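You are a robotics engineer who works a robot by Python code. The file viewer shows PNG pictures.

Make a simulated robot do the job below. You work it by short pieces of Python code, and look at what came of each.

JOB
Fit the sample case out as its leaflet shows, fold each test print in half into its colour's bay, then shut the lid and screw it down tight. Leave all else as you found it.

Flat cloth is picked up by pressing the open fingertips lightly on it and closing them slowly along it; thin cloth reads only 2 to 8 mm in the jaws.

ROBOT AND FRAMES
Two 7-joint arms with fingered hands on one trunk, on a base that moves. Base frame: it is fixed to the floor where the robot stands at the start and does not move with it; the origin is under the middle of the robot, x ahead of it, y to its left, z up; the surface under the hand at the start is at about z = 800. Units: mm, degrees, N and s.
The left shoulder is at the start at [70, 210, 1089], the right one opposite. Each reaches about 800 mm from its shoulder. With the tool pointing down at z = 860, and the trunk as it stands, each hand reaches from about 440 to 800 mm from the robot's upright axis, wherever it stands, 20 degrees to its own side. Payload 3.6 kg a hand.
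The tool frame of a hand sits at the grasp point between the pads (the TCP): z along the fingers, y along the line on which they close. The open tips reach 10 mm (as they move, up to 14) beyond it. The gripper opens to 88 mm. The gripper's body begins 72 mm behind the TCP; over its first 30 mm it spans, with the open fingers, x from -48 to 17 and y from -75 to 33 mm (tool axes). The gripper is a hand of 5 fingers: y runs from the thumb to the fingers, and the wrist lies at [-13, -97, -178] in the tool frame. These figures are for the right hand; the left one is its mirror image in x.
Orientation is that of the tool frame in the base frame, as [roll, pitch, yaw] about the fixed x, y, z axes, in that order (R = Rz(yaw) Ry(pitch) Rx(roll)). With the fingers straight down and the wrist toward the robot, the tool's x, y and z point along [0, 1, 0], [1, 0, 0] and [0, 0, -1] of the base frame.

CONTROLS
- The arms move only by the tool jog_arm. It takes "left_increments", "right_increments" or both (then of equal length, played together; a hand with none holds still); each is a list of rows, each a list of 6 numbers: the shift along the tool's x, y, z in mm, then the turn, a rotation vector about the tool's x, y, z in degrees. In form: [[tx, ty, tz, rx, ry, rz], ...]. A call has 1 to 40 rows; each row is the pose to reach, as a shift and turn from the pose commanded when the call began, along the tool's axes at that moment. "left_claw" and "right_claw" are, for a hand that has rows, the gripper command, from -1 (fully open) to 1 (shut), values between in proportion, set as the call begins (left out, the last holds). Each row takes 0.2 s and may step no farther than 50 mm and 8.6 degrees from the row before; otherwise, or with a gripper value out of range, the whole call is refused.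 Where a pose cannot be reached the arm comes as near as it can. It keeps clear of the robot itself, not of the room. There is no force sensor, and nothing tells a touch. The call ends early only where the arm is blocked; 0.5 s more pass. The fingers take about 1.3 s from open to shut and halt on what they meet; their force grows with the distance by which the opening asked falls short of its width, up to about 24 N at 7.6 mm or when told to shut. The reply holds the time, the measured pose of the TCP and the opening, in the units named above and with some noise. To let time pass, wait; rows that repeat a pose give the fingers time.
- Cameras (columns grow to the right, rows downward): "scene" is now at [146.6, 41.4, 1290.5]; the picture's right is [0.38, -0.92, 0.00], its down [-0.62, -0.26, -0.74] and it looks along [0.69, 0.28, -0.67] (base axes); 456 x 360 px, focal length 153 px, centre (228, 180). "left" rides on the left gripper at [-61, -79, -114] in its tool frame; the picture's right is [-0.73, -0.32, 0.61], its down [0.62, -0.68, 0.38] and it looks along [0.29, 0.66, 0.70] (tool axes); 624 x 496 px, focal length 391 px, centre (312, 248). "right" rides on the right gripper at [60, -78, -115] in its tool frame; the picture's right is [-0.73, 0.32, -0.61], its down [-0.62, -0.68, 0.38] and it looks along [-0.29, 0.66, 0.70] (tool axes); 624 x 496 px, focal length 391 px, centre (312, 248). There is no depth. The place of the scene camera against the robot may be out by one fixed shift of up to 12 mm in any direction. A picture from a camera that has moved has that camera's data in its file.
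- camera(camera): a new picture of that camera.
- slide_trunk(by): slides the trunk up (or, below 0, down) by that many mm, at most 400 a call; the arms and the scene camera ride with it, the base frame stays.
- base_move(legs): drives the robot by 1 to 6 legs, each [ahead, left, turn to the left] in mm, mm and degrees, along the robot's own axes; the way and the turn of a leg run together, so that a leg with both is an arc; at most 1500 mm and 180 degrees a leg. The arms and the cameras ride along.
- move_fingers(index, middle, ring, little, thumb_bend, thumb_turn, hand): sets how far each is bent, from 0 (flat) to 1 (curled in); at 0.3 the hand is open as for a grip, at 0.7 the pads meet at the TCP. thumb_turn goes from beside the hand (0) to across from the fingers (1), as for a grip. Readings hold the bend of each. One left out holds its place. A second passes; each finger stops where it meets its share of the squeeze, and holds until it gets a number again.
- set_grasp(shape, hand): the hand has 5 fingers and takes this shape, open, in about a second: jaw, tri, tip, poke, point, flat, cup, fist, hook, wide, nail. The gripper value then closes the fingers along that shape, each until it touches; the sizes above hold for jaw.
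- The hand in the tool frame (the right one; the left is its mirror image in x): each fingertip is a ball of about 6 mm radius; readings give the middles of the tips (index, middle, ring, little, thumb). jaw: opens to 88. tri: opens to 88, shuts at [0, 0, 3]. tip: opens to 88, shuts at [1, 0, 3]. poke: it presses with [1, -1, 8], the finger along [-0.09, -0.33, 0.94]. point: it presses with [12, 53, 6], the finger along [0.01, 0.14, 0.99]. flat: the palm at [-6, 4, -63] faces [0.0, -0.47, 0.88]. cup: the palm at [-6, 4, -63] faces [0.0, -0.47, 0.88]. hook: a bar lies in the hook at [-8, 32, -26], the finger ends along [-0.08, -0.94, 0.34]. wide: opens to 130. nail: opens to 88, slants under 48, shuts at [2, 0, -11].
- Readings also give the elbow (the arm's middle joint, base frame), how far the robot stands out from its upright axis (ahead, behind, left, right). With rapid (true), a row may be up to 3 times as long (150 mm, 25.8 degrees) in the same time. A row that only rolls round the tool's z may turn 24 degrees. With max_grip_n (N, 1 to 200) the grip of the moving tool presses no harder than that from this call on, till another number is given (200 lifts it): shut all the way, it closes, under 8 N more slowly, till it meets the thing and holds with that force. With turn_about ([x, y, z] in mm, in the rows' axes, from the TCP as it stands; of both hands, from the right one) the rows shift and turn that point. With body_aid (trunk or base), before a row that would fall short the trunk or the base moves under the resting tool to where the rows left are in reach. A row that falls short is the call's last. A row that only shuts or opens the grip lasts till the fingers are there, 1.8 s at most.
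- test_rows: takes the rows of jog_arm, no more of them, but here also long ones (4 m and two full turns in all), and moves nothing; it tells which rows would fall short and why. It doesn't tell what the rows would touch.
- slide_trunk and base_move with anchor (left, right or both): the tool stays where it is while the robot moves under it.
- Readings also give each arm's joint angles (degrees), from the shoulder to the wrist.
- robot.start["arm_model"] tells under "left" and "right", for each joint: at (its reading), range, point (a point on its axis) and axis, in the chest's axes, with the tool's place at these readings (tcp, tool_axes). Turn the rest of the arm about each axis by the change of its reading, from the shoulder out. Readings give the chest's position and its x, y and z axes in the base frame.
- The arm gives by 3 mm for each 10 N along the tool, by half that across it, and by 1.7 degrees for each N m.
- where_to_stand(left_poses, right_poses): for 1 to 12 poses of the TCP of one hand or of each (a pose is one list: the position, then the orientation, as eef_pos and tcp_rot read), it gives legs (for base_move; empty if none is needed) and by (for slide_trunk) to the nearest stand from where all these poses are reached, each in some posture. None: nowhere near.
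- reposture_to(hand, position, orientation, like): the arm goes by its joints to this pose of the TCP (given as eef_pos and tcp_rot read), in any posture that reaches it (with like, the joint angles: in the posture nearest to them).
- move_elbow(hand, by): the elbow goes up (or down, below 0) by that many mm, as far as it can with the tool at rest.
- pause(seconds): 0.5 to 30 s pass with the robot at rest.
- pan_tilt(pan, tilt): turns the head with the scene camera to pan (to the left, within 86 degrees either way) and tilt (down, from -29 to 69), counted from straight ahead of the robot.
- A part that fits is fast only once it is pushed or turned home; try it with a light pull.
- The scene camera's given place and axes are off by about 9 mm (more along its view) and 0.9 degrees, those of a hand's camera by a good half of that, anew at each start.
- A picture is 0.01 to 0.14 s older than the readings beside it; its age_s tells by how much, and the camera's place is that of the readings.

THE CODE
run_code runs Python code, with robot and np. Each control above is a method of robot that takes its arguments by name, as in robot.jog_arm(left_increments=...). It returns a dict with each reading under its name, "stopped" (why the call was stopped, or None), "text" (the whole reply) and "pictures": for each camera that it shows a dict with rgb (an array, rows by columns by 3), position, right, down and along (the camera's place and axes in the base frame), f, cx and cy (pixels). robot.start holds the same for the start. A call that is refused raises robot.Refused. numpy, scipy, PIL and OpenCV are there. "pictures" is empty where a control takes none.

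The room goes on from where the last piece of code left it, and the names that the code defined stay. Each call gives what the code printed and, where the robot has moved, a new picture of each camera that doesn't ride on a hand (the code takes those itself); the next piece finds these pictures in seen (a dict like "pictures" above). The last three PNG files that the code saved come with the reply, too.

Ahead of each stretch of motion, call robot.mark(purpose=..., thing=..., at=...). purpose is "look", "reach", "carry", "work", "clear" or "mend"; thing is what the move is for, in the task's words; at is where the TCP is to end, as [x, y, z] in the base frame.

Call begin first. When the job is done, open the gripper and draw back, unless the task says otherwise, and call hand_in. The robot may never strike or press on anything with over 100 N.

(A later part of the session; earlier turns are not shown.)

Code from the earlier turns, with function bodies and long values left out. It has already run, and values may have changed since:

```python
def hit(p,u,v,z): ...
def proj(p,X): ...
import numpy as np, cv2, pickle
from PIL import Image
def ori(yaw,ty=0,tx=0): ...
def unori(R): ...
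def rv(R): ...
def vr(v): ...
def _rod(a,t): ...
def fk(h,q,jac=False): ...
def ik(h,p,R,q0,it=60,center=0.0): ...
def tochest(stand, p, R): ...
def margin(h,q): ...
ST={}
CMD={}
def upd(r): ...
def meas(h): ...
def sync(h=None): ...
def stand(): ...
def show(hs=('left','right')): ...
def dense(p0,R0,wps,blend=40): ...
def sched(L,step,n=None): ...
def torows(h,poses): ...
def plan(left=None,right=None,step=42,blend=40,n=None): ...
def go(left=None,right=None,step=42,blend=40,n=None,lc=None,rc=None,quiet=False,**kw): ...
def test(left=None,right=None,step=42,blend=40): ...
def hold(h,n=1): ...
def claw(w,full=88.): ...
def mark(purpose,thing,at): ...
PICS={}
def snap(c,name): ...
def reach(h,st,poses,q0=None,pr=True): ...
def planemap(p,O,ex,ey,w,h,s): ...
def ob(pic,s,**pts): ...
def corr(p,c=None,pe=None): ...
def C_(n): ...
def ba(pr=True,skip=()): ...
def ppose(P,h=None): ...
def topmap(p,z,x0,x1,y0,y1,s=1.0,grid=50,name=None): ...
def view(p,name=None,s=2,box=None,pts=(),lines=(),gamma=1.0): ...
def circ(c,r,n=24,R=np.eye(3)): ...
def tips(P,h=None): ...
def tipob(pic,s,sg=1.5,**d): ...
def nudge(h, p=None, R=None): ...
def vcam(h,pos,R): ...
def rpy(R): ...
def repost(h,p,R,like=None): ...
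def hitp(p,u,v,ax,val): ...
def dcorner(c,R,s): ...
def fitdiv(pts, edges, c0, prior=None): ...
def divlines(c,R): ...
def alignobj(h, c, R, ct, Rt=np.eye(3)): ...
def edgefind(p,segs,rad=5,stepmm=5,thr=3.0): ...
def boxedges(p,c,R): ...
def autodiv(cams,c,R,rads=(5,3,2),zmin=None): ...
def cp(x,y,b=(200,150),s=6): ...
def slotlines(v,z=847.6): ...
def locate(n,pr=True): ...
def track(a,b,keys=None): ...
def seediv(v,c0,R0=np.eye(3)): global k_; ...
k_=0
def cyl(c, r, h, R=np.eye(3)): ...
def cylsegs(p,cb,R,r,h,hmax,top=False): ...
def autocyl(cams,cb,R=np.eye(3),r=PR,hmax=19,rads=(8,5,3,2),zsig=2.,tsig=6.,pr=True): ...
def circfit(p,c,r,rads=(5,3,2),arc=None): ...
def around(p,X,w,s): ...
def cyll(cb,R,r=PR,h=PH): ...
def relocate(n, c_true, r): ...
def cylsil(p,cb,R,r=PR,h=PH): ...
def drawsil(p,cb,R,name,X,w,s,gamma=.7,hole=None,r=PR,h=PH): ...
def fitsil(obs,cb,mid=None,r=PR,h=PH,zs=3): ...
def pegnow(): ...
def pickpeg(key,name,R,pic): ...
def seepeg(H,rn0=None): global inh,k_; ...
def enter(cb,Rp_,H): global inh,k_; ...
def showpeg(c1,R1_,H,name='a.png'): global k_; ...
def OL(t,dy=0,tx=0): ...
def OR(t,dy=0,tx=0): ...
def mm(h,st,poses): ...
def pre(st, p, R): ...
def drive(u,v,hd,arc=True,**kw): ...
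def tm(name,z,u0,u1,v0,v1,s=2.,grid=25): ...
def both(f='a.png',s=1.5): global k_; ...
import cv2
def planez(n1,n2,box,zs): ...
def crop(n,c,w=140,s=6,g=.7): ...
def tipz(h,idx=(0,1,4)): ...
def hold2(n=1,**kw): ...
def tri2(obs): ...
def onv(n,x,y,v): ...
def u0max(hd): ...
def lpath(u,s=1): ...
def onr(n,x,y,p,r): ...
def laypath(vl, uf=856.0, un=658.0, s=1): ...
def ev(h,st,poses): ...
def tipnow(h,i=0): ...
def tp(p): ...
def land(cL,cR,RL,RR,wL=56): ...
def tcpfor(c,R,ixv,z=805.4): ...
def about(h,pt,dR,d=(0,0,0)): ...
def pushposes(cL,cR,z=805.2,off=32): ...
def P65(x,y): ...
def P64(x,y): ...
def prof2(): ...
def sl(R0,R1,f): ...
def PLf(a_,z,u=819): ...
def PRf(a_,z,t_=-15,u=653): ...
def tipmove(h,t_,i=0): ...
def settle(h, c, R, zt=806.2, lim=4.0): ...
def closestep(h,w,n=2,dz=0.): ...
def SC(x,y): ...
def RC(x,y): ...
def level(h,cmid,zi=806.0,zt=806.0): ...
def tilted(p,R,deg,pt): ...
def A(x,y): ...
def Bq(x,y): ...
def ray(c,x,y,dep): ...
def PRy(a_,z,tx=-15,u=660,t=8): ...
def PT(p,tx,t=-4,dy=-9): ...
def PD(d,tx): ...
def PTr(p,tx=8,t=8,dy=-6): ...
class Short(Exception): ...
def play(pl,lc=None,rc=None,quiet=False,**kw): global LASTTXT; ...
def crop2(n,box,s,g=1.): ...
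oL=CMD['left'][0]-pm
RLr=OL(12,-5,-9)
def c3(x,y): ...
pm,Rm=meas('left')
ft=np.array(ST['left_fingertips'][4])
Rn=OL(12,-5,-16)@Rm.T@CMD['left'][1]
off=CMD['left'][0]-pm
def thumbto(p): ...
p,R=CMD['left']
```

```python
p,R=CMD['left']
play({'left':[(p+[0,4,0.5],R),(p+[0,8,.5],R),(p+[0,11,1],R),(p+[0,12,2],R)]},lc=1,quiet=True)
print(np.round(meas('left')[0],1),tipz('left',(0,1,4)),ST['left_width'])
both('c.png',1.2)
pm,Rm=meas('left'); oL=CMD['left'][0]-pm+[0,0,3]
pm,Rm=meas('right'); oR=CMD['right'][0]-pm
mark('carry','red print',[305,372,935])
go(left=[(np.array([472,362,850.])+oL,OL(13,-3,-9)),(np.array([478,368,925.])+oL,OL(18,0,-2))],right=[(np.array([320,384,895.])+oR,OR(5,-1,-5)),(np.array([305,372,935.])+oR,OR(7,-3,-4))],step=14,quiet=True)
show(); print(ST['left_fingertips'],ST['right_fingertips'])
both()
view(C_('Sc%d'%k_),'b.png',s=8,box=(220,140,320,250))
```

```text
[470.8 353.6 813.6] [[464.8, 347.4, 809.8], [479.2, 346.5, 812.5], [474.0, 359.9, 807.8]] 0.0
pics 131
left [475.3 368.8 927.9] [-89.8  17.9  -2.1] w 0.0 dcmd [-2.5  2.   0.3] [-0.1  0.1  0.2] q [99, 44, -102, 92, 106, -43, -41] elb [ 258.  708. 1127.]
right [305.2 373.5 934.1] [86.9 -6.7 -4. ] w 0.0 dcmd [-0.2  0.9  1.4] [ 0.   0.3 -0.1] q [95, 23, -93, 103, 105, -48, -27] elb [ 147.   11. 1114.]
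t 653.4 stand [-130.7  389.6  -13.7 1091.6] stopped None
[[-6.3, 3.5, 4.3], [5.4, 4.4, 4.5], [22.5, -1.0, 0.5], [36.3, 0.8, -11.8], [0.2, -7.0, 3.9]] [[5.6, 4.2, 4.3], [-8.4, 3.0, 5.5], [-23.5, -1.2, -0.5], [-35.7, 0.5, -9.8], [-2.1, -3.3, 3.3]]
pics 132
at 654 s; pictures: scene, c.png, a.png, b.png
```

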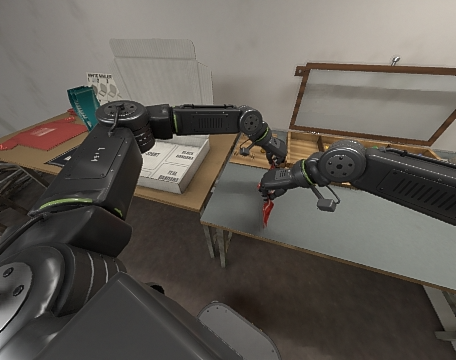

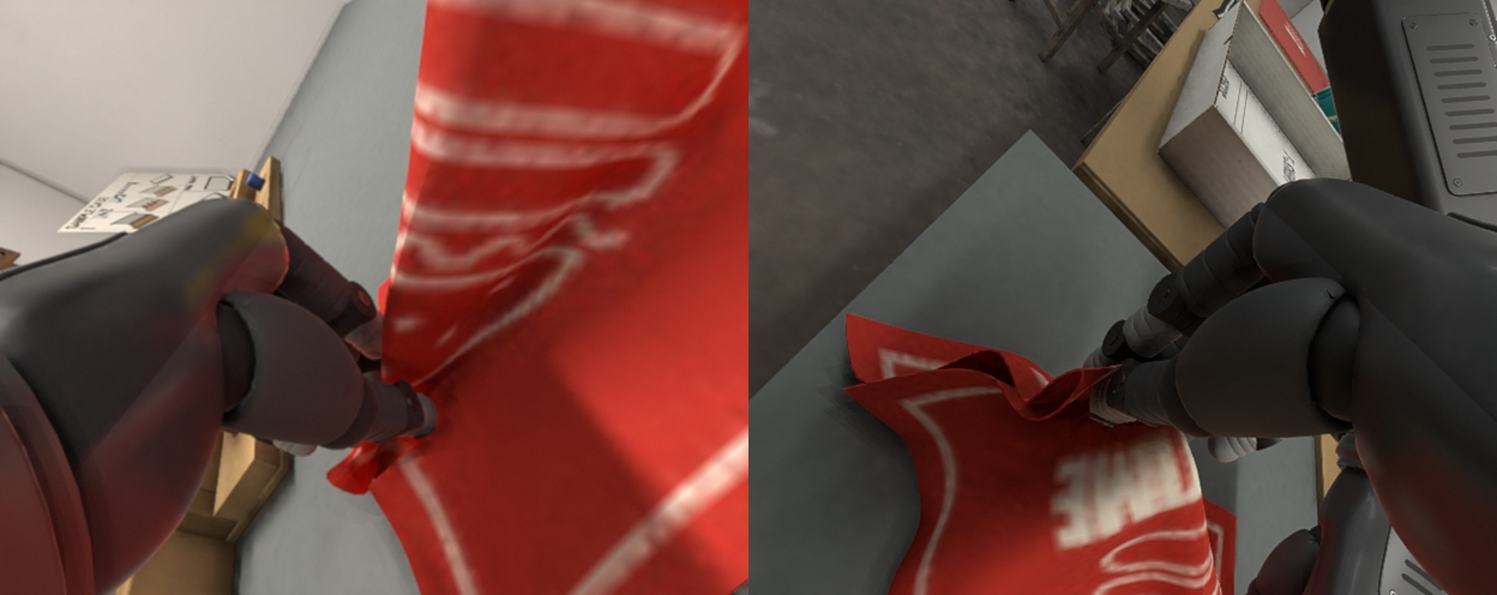

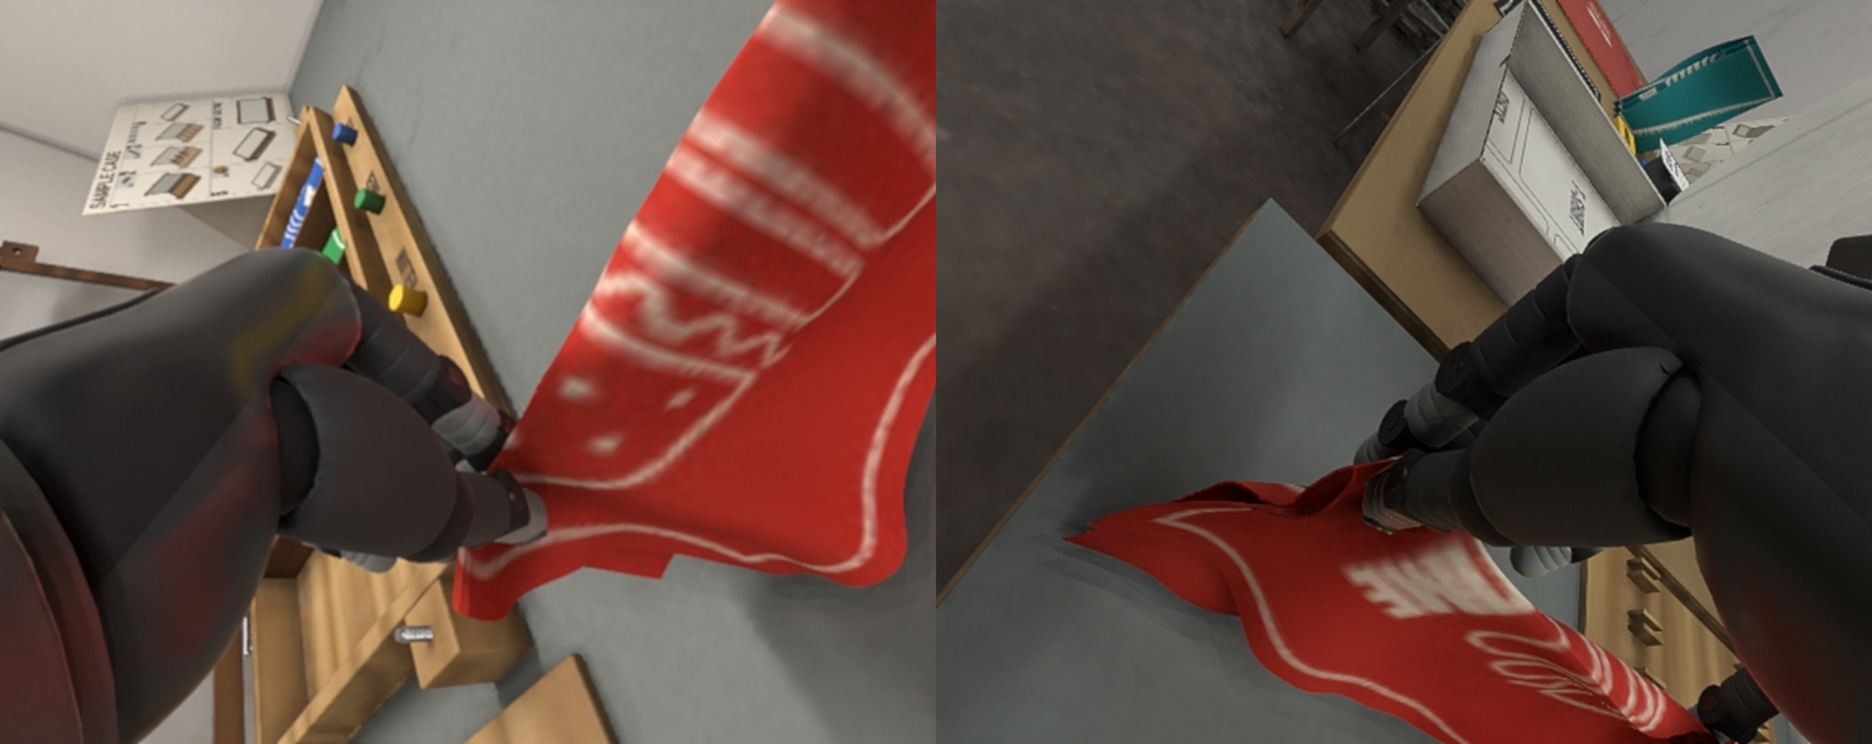

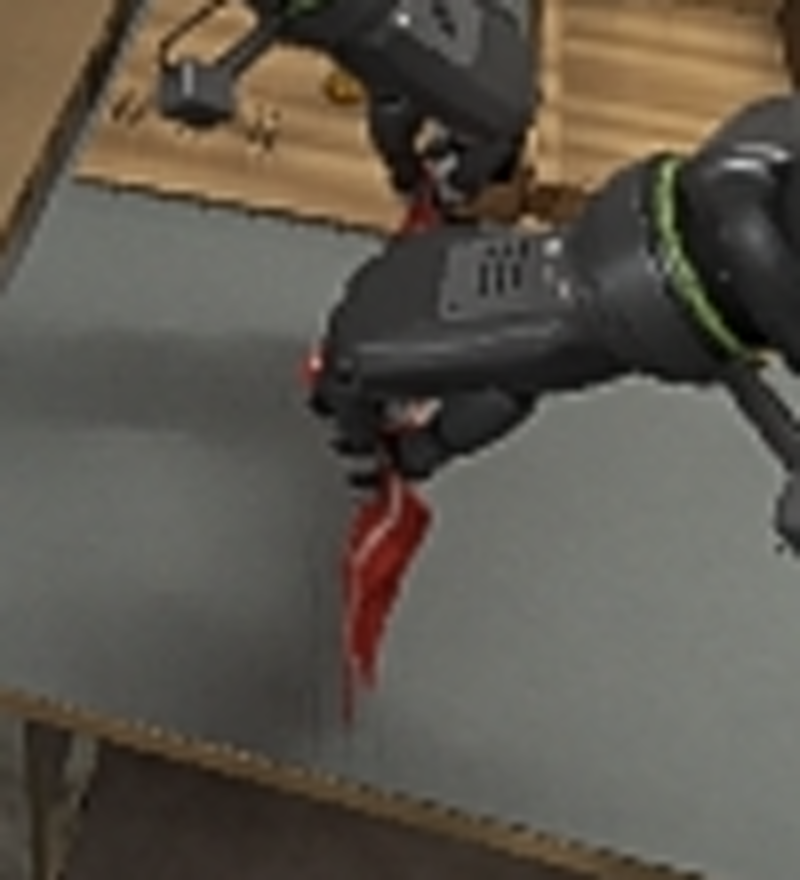

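```python
print('farL',tri2([('Lc132',(895/1.5,575/1.5)),('Sc132',(220+303/8,140+375/8))]), tipnow('left',4))
print('nearL',tri2([('Rc132',((1062-936)/1.5,539/1.5)),('Sc132',(220+348/8,140+730/8))]),tipnow('right',4))
print('nearR',tri2([('Rc132',((1090-936)/1.5,525/1.5)),('Sc132',(220+368/8,140+688/8))]))
c=C_('Lc132')
for z in (815,830,845,860): print(z,np.round(hit(c,895/1.5,578/1.5,z)),np.round(hit(c,661/1.5,578/1.5,z)))
view(C_('Lc132'),'a.png',s=4,box=(280,200,624,440),gamma=.6)
view(C_('Rc132'),'b.png',s=4,box=(60,280,420,496),gamma=.5)
```

```text
farL [448.42 410.07 820.78] [476.72 375.64 924.01]
nearL [270.07 361.66 810.64] [307.55 370.28 930.85]
nearR [268.82 358.82 846.43]
Traceback (most recent call last):
  File "code342", line 5, in <module>
    for z in (815,830,845,860): print(z,np.round(hit(c,895/1.5,578/1.5,z)),np.round(hit(c,661/1.5,578/1.5,z)))
                                                 ~~~^^^^^^^^^^^^^^^^^^^^^
  File "code2", line 8, in hit
    d=ray(p,u,v); o=p['position']; return o+d*(z-o[2])/d[2]
TypeError: ray() missing 1 required positional argument: 'dep'
at 654 s; pictures: none, as the robot has not moved
```

```python
import linecache, inspect
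def ray(p,u,v):
    d=p['along']+p['right']*(u-p['cx'])/p['f']+p['down']*(v-p['cy'])/p['f']
    return d/np.linalg.norm(d)
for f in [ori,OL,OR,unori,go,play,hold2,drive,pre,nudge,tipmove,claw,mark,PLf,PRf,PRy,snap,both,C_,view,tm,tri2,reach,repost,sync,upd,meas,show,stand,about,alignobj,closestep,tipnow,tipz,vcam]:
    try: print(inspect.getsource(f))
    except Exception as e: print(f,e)
```

```text
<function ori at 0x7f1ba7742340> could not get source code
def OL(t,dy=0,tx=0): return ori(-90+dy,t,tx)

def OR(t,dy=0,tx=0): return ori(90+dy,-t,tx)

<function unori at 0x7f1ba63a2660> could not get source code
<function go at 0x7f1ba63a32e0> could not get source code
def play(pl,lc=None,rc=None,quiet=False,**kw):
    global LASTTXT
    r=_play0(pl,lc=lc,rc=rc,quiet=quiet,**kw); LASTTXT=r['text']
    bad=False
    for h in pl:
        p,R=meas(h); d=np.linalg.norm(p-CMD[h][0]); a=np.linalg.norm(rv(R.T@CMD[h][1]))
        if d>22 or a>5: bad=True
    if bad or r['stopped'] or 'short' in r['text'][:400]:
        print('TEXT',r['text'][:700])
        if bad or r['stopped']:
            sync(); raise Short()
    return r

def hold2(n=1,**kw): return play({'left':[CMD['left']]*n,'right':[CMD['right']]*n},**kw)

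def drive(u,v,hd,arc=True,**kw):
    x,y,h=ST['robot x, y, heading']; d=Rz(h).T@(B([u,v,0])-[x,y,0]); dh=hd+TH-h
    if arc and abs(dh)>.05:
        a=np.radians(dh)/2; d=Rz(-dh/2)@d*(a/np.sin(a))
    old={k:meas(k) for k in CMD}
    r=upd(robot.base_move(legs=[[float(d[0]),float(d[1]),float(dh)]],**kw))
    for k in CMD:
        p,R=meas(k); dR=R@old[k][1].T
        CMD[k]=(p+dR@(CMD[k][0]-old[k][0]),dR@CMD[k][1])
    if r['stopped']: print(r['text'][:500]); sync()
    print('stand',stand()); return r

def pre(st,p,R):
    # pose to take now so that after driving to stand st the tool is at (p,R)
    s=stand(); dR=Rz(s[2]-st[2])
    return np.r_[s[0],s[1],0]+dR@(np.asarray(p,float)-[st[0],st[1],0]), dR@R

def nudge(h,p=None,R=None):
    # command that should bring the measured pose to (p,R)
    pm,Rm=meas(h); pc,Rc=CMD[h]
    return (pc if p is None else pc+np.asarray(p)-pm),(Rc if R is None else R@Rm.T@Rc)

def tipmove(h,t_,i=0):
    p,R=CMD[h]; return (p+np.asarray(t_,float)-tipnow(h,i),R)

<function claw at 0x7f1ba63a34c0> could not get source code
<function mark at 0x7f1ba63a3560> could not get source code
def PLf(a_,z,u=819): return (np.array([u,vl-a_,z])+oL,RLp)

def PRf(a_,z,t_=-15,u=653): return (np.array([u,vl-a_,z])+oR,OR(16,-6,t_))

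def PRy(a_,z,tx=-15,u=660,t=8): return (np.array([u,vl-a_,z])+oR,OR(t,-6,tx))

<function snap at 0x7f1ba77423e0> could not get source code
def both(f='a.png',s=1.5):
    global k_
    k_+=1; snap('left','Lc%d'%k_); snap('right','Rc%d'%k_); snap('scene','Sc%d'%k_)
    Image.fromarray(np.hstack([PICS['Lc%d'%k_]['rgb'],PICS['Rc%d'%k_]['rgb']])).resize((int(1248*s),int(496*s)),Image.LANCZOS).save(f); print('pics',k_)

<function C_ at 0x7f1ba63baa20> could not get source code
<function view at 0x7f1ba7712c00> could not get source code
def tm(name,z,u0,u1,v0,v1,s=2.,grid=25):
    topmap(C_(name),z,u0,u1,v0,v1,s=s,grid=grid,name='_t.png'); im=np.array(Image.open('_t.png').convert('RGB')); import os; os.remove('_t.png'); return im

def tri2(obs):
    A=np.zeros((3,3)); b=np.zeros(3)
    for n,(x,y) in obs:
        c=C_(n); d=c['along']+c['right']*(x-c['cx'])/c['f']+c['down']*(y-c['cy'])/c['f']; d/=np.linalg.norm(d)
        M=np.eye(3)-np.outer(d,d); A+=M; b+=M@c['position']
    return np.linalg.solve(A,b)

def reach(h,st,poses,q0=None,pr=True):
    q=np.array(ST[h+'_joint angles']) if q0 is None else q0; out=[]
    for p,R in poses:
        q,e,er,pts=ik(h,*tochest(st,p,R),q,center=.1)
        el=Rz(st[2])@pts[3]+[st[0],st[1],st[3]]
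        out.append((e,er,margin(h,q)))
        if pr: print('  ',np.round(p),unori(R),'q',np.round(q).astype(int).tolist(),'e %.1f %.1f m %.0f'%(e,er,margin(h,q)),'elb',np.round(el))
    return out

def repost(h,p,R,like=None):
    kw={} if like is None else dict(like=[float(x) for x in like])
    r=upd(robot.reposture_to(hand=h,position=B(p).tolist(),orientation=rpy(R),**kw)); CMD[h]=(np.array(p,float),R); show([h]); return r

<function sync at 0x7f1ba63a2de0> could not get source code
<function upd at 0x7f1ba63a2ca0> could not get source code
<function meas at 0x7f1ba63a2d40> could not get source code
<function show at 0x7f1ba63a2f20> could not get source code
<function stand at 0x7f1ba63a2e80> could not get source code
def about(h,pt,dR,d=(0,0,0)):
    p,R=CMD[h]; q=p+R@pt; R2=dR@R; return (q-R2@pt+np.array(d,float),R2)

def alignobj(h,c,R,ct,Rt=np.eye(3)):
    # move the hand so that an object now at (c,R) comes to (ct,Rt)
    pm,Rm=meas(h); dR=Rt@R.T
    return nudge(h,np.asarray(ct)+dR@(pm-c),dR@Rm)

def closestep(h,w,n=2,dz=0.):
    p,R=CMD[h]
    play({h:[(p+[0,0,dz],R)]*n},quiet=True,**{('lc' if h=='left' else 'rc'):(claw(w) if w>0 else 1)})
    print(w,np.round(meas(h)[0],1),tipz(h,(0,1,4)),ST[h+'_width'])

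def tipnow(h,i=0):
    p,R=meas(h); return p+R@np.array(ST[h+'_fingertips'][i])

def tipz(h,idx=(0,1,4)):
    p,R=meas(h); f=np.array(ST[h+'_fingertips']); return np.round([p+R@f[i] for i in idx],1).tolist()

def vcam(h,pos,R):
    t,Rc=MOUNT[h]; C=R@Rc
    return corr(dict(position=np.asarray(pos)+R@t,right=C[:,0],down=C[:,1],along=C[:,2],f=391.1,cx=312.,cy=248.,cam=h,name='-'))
at 654 s; pictures: none, as the robot has not moved
```

```python
import re
def finddef(name):
    out=None
    keys=sorted([k for k in linecache.cache if re.match(r'code\d+$',k)],key=lambda k:int(k[4:]))
    for k in keys:
        L=linecache.cache[k][2] if len(linecache.cache[k])>2 else []
        for i,l in enumerate(L):
            if l.startswith('def '+name+'('):
                j=i+1
                while j<len(L) and (L[j].startswith(' ') or L[j].strip()==''): j+=1
                out=k+'\n'+''.join(x if x.endswith('\n') else x+'\n' for x in L[i:j])
    return out
for n in ['ori','unori','go','_play0','claw','mark','snap','C_','view','sync','upd','meas','show','stand','test','T','B','tp','crop2']:
    print(finddef(n))
both('a.png')
show(); print(stand())
```

```text
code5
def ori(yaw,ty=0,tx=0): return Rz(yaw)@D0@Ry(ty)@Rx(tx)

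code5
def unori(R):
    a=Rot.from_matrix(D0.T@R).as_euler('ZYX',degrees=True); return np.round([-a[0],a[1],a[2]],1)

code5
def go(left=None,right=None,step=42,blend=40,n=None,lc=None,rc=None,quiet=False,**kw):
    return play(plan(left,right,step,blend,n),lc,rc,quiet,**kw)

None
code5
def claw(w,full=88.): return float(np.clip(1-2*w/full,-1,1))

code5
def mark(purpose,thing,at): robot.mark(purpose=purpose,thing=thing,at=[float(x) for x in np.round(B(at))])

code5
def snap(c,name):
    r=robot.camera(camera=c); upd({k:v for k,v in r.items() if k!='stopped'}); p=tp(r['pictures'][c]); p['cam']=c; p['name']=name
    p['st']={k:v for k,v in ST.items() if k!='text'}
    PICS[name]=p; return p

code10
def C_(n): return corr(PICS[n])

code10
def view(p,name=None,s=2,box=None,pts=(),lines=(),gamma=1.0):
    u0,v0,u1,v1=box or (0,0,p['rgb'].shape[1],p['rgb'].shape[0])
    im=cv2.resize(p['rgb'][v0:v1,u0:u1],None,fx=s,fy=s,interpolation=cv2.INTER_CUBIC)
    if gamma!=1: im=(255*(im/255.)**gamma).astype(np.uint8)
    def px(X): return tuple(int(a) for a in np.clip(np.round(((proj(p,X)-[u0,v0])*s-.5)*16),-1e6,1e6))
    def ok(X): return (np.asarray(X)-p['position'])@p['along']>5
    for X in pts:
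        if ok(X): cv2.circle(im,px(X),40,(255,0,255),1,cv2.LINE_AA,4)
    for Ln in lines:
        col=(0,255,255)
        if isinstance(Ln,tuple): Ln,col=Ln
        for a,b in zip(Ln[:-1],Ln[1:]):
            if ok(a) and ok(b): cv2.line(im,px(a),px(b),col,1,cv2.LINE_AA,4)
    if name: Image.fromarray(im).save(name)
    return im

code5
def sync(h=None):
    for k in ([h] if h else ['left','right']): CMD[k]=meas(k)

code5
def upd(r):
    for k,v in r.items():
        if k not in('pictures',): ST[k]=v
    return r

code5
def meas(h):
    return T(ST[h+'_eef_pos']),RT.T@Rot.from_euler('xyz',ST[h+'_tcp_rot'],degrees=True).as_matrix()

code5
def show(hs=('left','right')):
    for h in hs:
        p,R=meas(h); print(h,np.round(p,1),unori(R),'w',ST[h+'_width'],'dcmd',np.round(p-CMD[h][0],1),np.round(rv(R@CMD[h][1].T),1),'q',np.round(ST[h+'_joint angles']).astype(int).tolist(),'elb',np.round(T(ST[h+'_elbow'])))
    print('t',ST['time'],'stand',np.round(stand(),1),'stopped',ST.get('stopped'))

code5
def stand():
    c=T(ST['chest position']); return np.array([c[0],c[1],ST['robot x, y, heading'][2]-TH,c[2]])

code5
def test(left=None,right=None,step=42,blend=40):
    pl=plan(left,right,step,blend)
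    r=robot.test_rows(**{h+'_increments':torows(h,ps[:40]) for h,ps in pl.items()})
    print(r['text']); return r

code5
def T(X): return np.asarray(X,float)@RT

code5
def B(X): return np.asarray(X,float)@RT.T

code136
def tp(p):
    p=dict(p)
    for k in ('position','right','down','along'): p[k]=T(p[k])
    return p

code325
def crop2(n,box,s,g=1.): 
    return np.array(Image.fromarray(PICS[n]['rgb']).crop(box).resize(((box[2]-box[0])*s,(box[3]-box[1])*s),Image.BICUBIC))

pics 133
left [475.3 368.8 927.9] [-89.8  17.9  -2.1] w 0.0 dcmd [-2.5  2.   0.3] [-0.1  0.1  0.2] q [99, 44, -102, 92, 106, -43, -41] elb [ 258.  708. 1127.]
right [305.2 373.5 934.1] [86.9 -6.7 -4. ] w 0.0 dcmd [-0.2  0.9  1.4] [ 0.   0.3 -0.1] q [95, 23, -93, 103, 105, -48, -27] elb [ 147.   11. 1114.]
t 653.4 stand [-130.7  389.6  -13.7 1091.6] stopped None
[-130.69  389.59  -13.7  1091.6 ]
at 654 s; pictures: a.png
```

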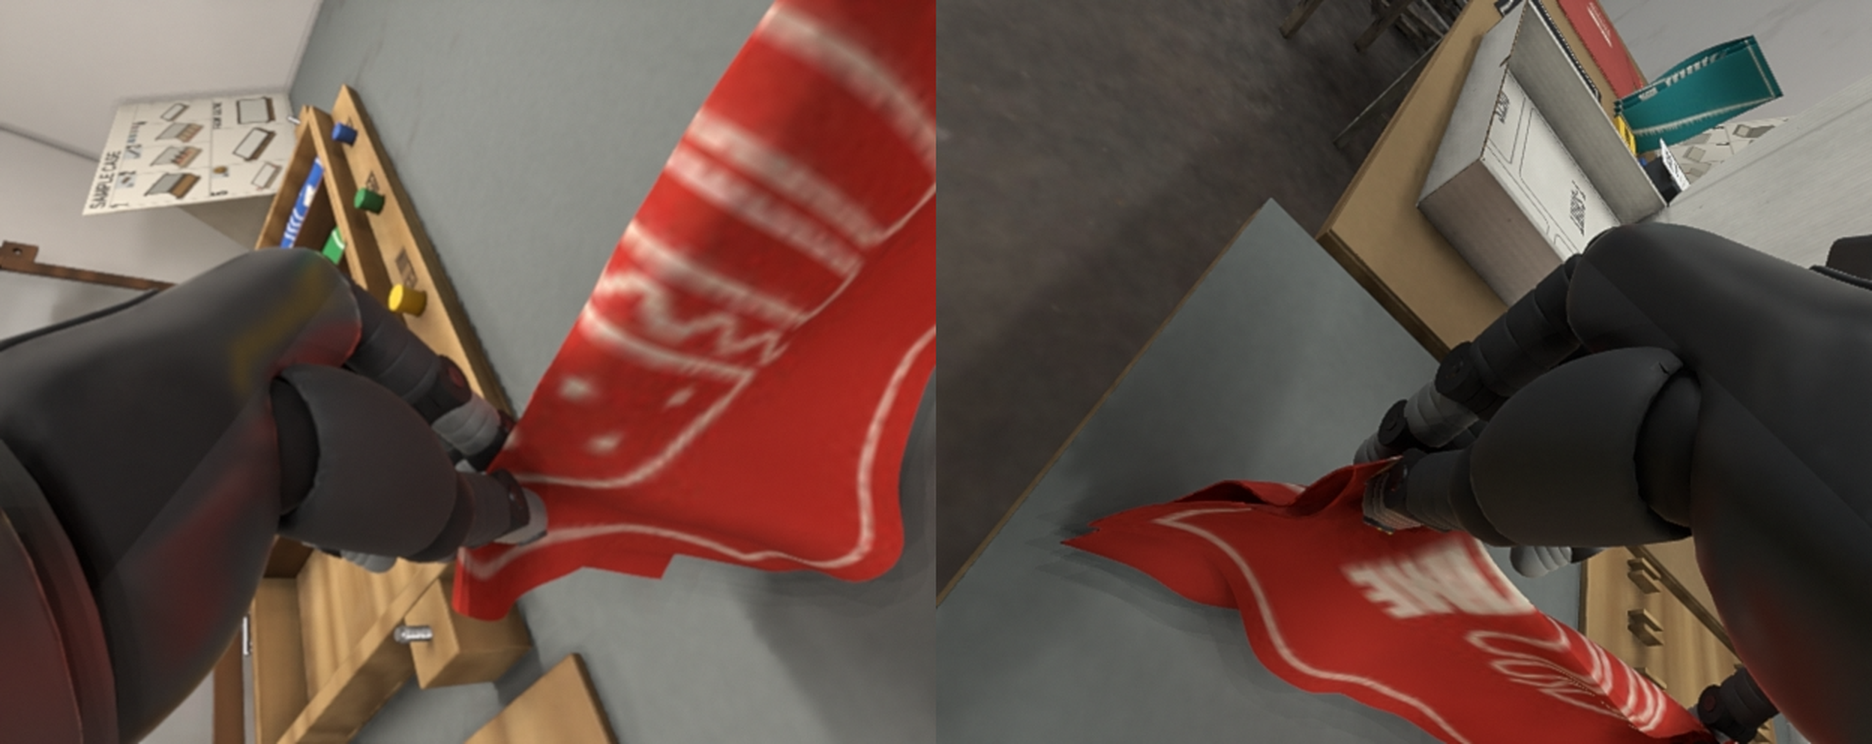

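```python
c=C_('Sc133')
print(c['position'])
view(c,'a.png',s=3)
P_=[meas('left')[0],meas('right')[0]]
print([proj(c,p) for p in P_])
view(c,'b.png',s=8,box=(200,130,360,290),gamma=.7)
view(C_('Rc133'),'c.png',s=3,box=(60,280,560,496),gamma=.7)
```

```text
[  14.16  400.99 1278.32]
[array([273.69, 163.97]), array([267.57, 198.34])]
at 654 s; pictures: a.png, b.png, c.png
```

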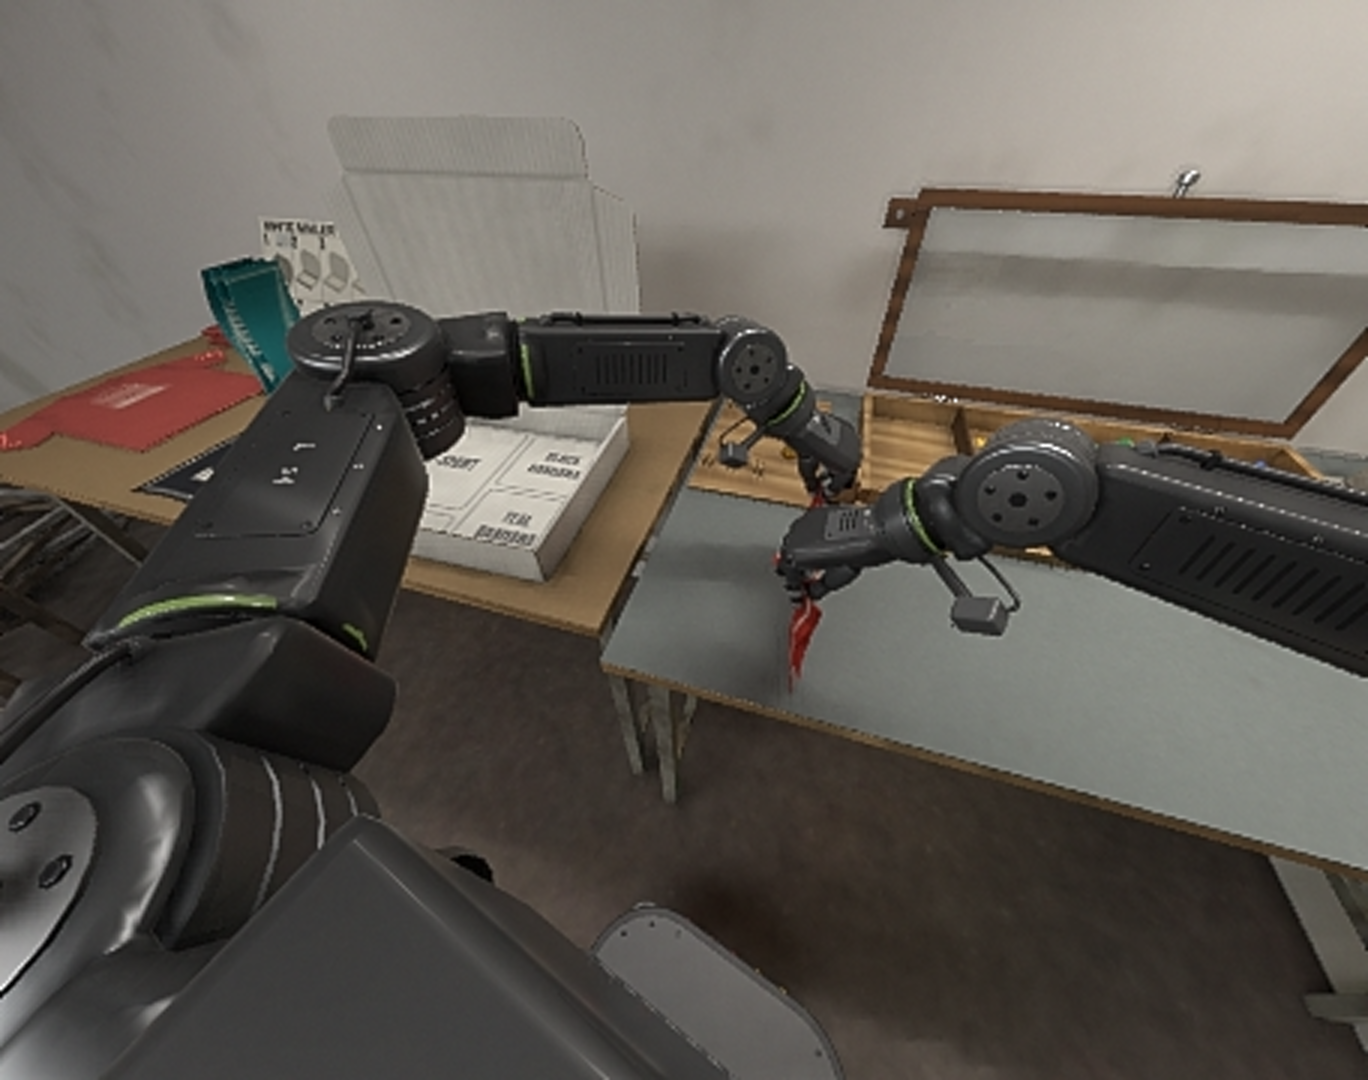

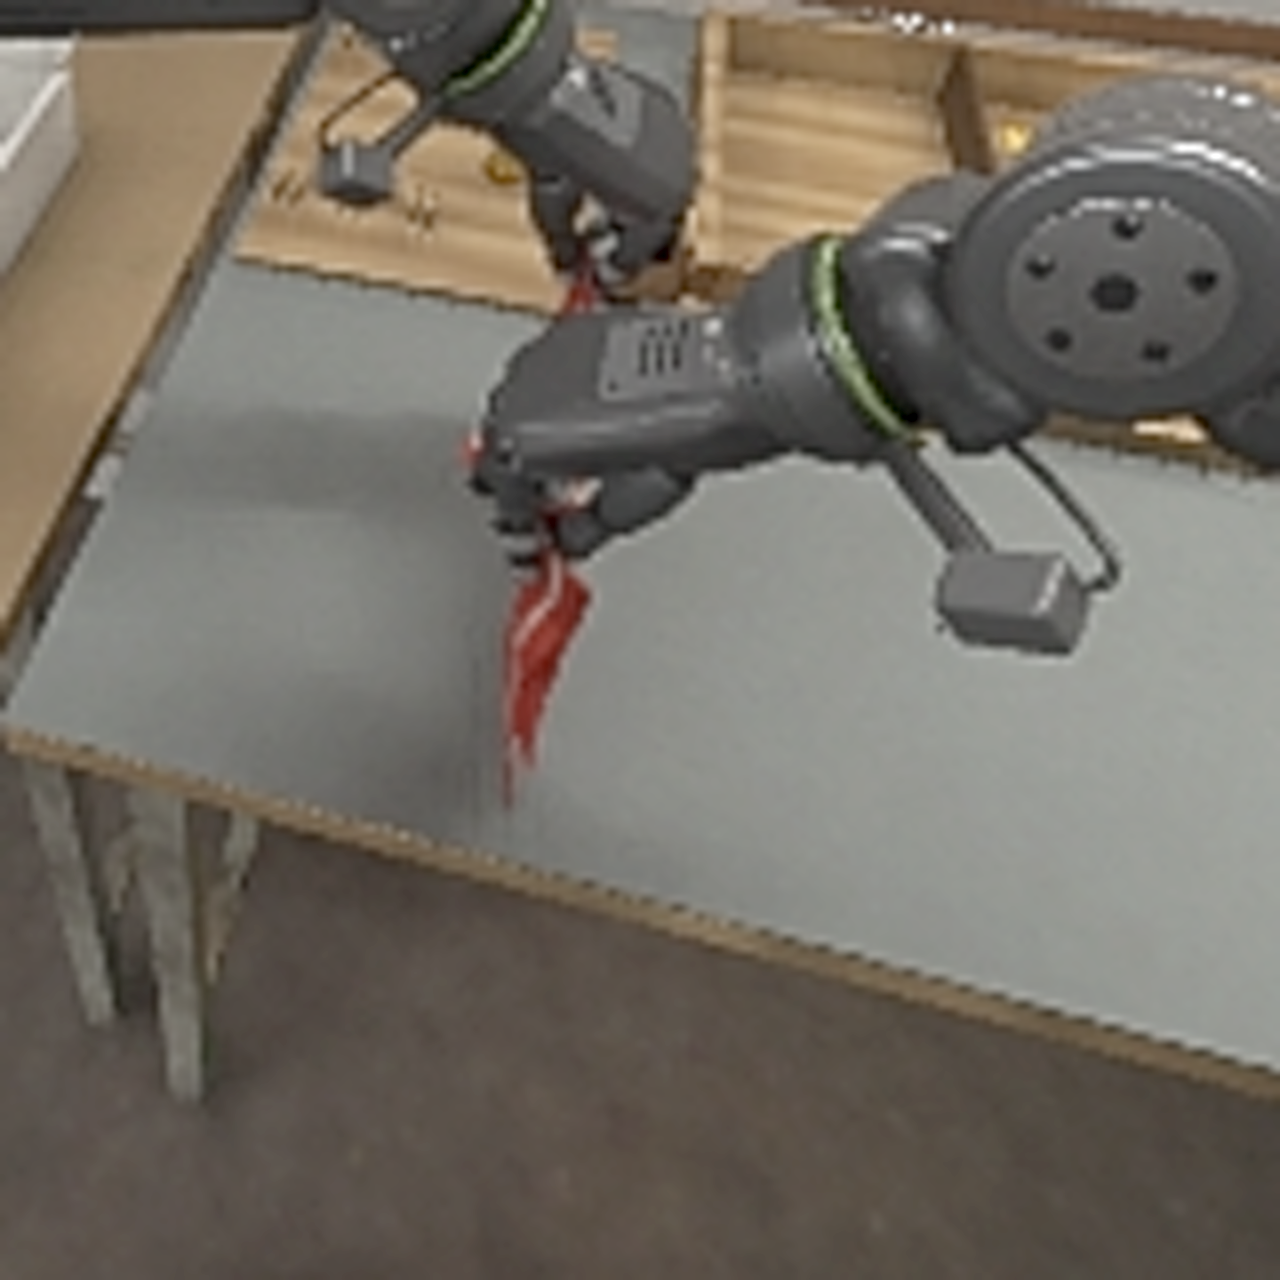

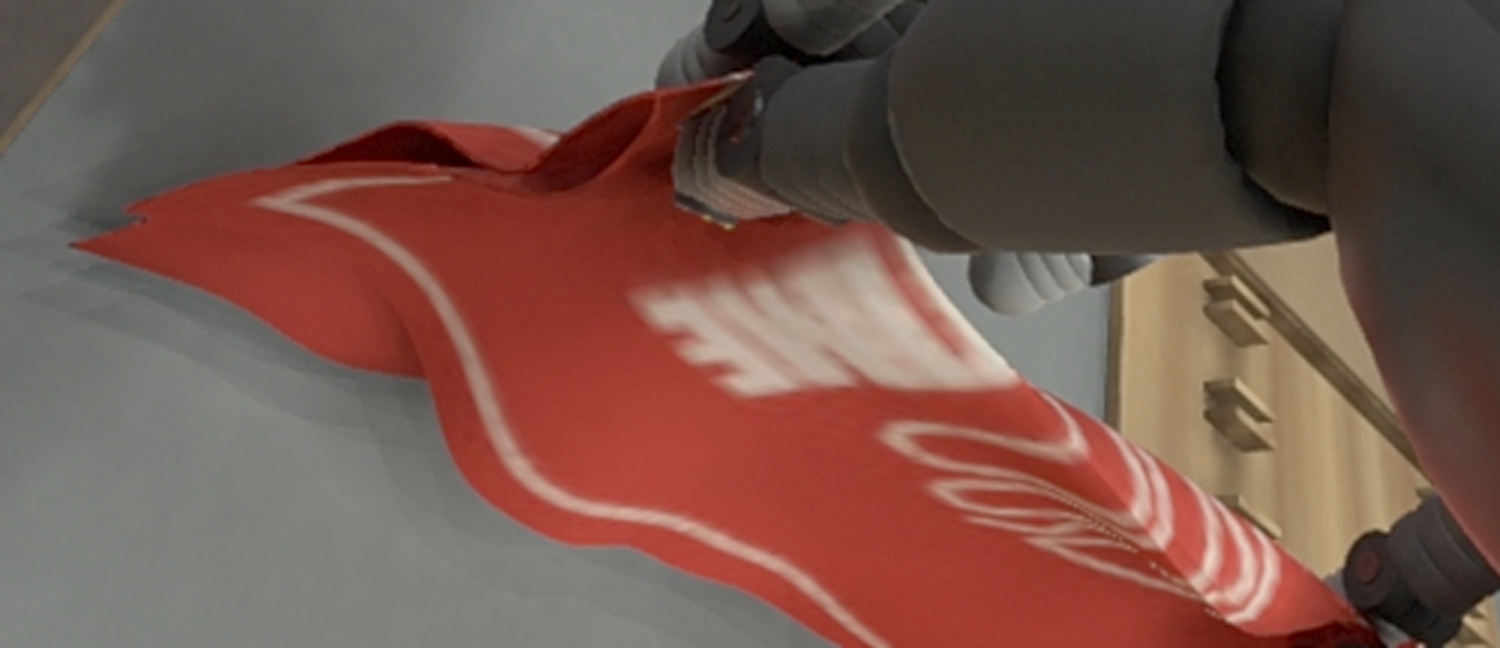

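```python
names=list(PICS.keys())[-36:]
print([(n,PICS[n]['st']['time']) for n in names])
ims=[]
for n in names:
    im=cv2.resize(PICS[n]['rgb'],(312,248),interpolation=cv2.INTER_AREA).copy()
    cv2.putText(im,n,(4,16),0,0.6,(255,255,0),2); ims.append(im)
Image.fromarray(np.vstack([np.hstack(ims[i:i+6]) for i in range(0,36,6)])).save('a.png')
```

```text
[('Lc122', 629.4), ('Rc122', 629.4), ('Sc122', 629.4), ('Lc123', 631.2), ('Rc123', 631.2), ('Sc123', 631.2), ('Lc124', 633.1), ('Rc124', 633.1), ('Sc124', 633.1), ('Lc125', 635.1), ('Rc125', 635.1), ('Sc125', 635.1), ('Lc126', 638.4), ('Rc126', 638.4), ('Sc126', 638.4), ('Lc127', 642.2), ('Rc127', 642.2), ('Sc127', 642.2), ('Lc128', 644.2), ('Rc128', 644.2), ('Sc128', 644.2), ('Lc129', 646.2), ('Rc129', 646.2), ('Sc129', 646.2), ('Lc130', 648.1), ('Rc130', 648.1), ('Sc130', 648.1), ('Lc131', 650.5), ('Rc131', 650.5), ('Sc131', 650.5), ('Lc132', 653.4), ('Rc132', 653.4), ('Sc132', 653.4), ('Lc133', 653.4), ('Rc133', 653.4), ('Sc133', 653.4)]
at 654 s; pictures: a.png
```

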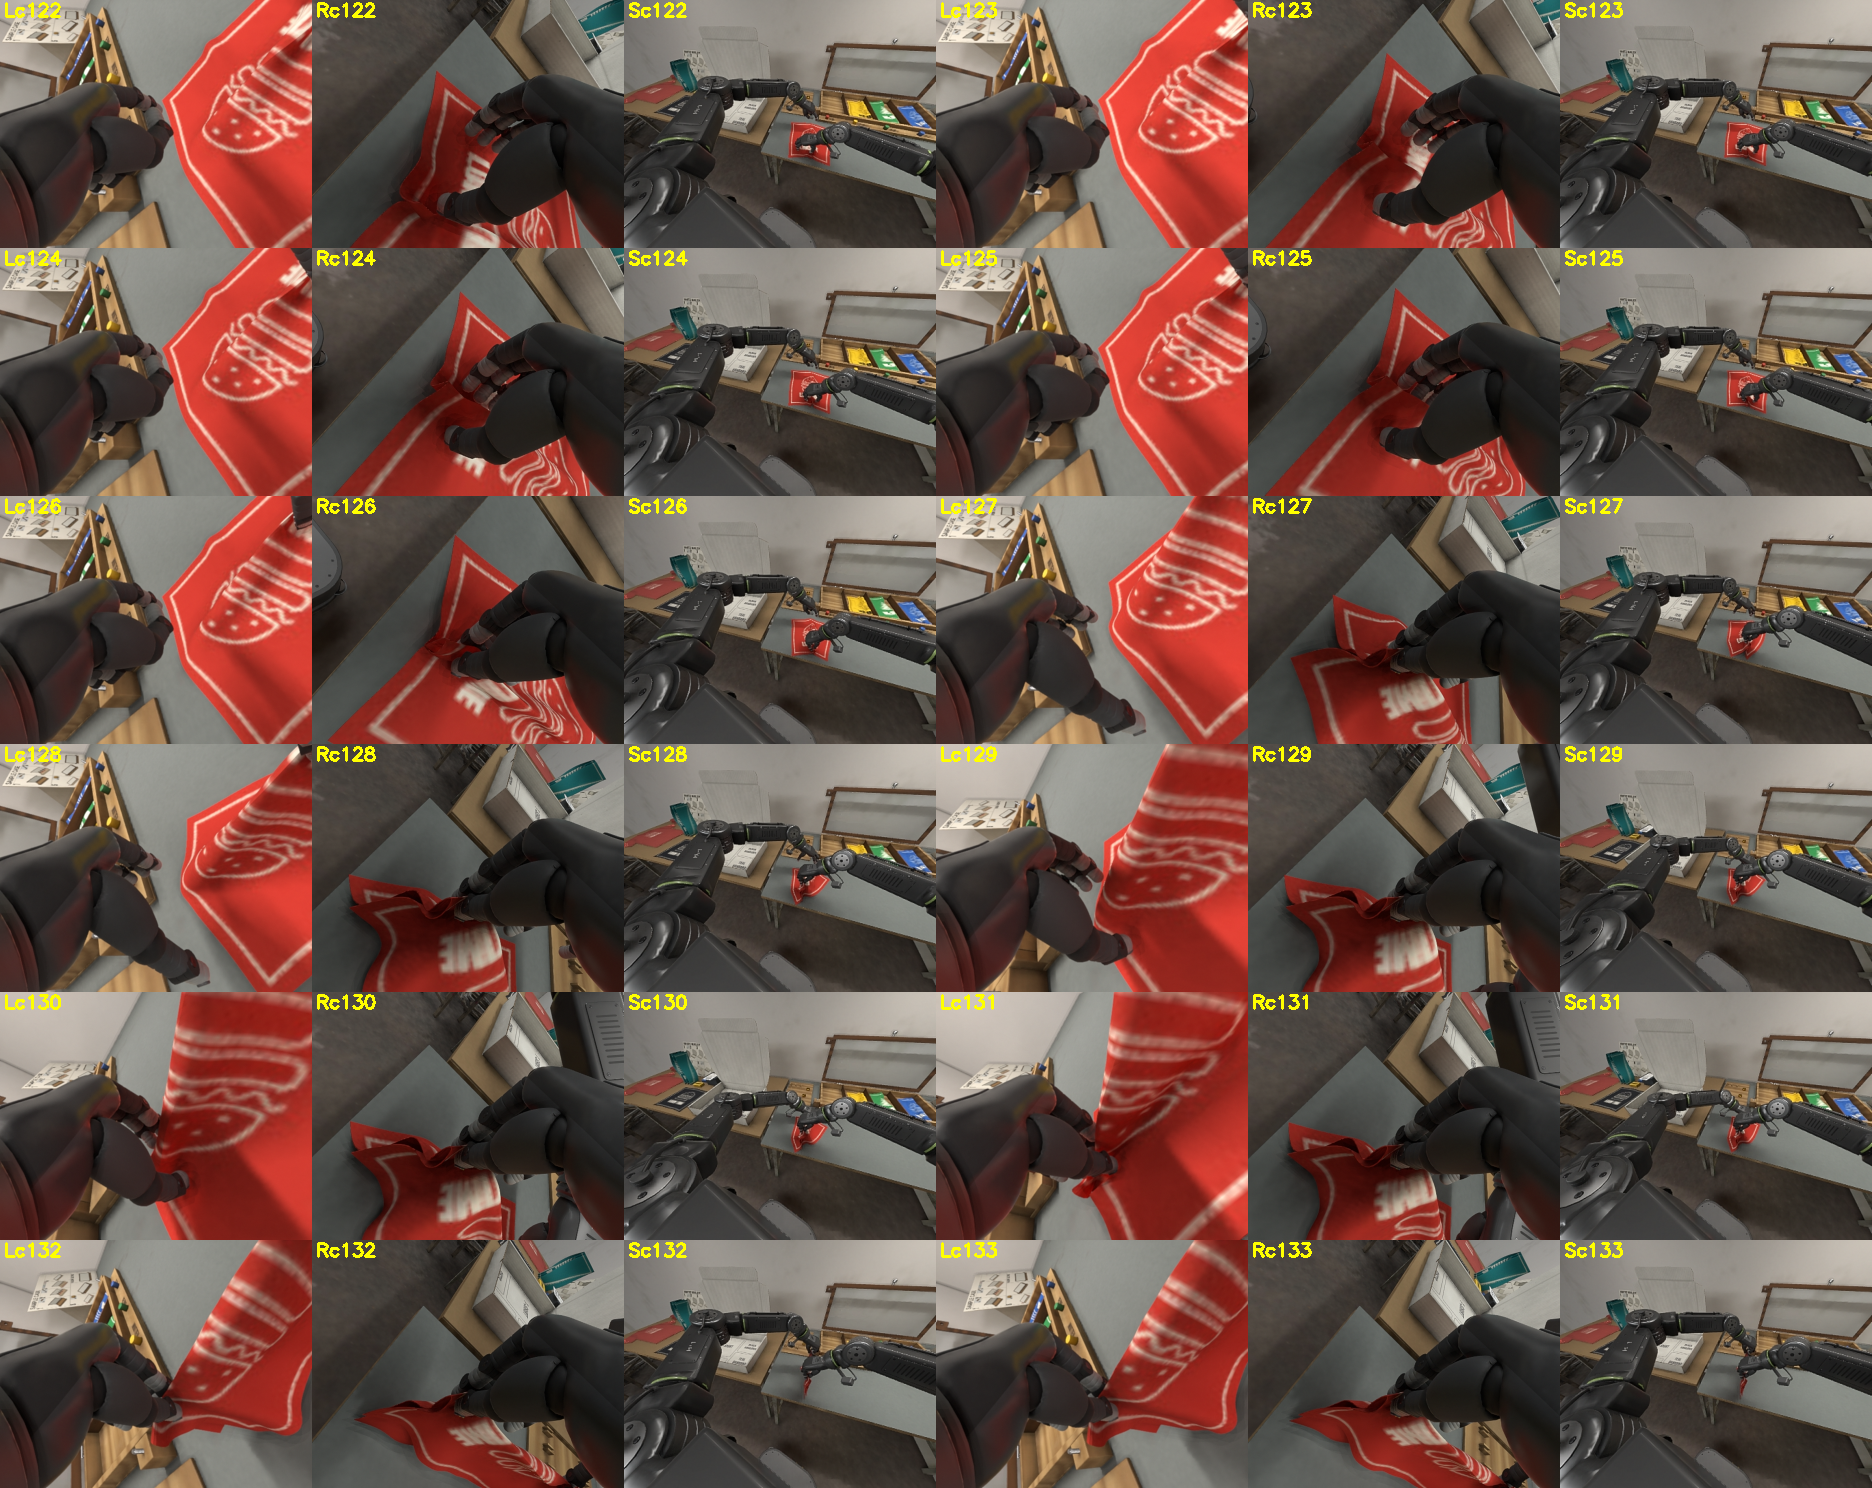

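```python
names=[n for n in PICS if 600<PICS[n]['st']['time']<629.5]
print([(n,PICS[n]['st']['time']) for n in names])
sel=names[-18:]
ims=[]
for n in sel:
    im=tm(n,801,260,560,230,530,s=1.04,grid=50).copy()
    im=cv2.resize(im,(312,312)); cv2.putText(im,n,(4,300),0,0.6,(255,255,0),2); ims.append(im)
while len(ims)%6: ims.append(np.zeros_like(ims[0]))
Image.fromarray(np.vstack([np.hstack(ims[i:i+6]) for i in range(0,len(ims),6)])).save('a.png')
```

```text
[('Ly11', 602.0), ('Sy11', 602.0), ('Sr0', 602.0), ('Lc113', 606.8), ('Rc113', 606.8), ('Sc113', 606.8), ('Lc114', 610.4), ('Rc114', 610.4), ('Sc114', 610.4), ('Lc115', 612.9), ('Rc115', 612.9), ('Sc115', 612.9), ('Lc116', 614.5), ('Rc116', 614.5), ('Sc116', 614.5), ('Lc117', 615.8), ('Rc117', 615.8), ('Sc117', 615.8), ('Lc118', 617.5), ('Rc118', 617.5), ('Sc118', 617.5), ('Lc119', 618.9), ('Rc119', 618.9), ('Sc119', 618.9), ('Lc120', 624.5), ('Rc120', 624.5), ('Sc120', 624.5), ('Lc121', 627.8), ('Rc121', 627.8), ('Sc121', 627.8), ('Lc122', 629.4), ('Rc122', 629.4), ('Sc122', 629.4)]
at 654 s; pictures: a.png
```

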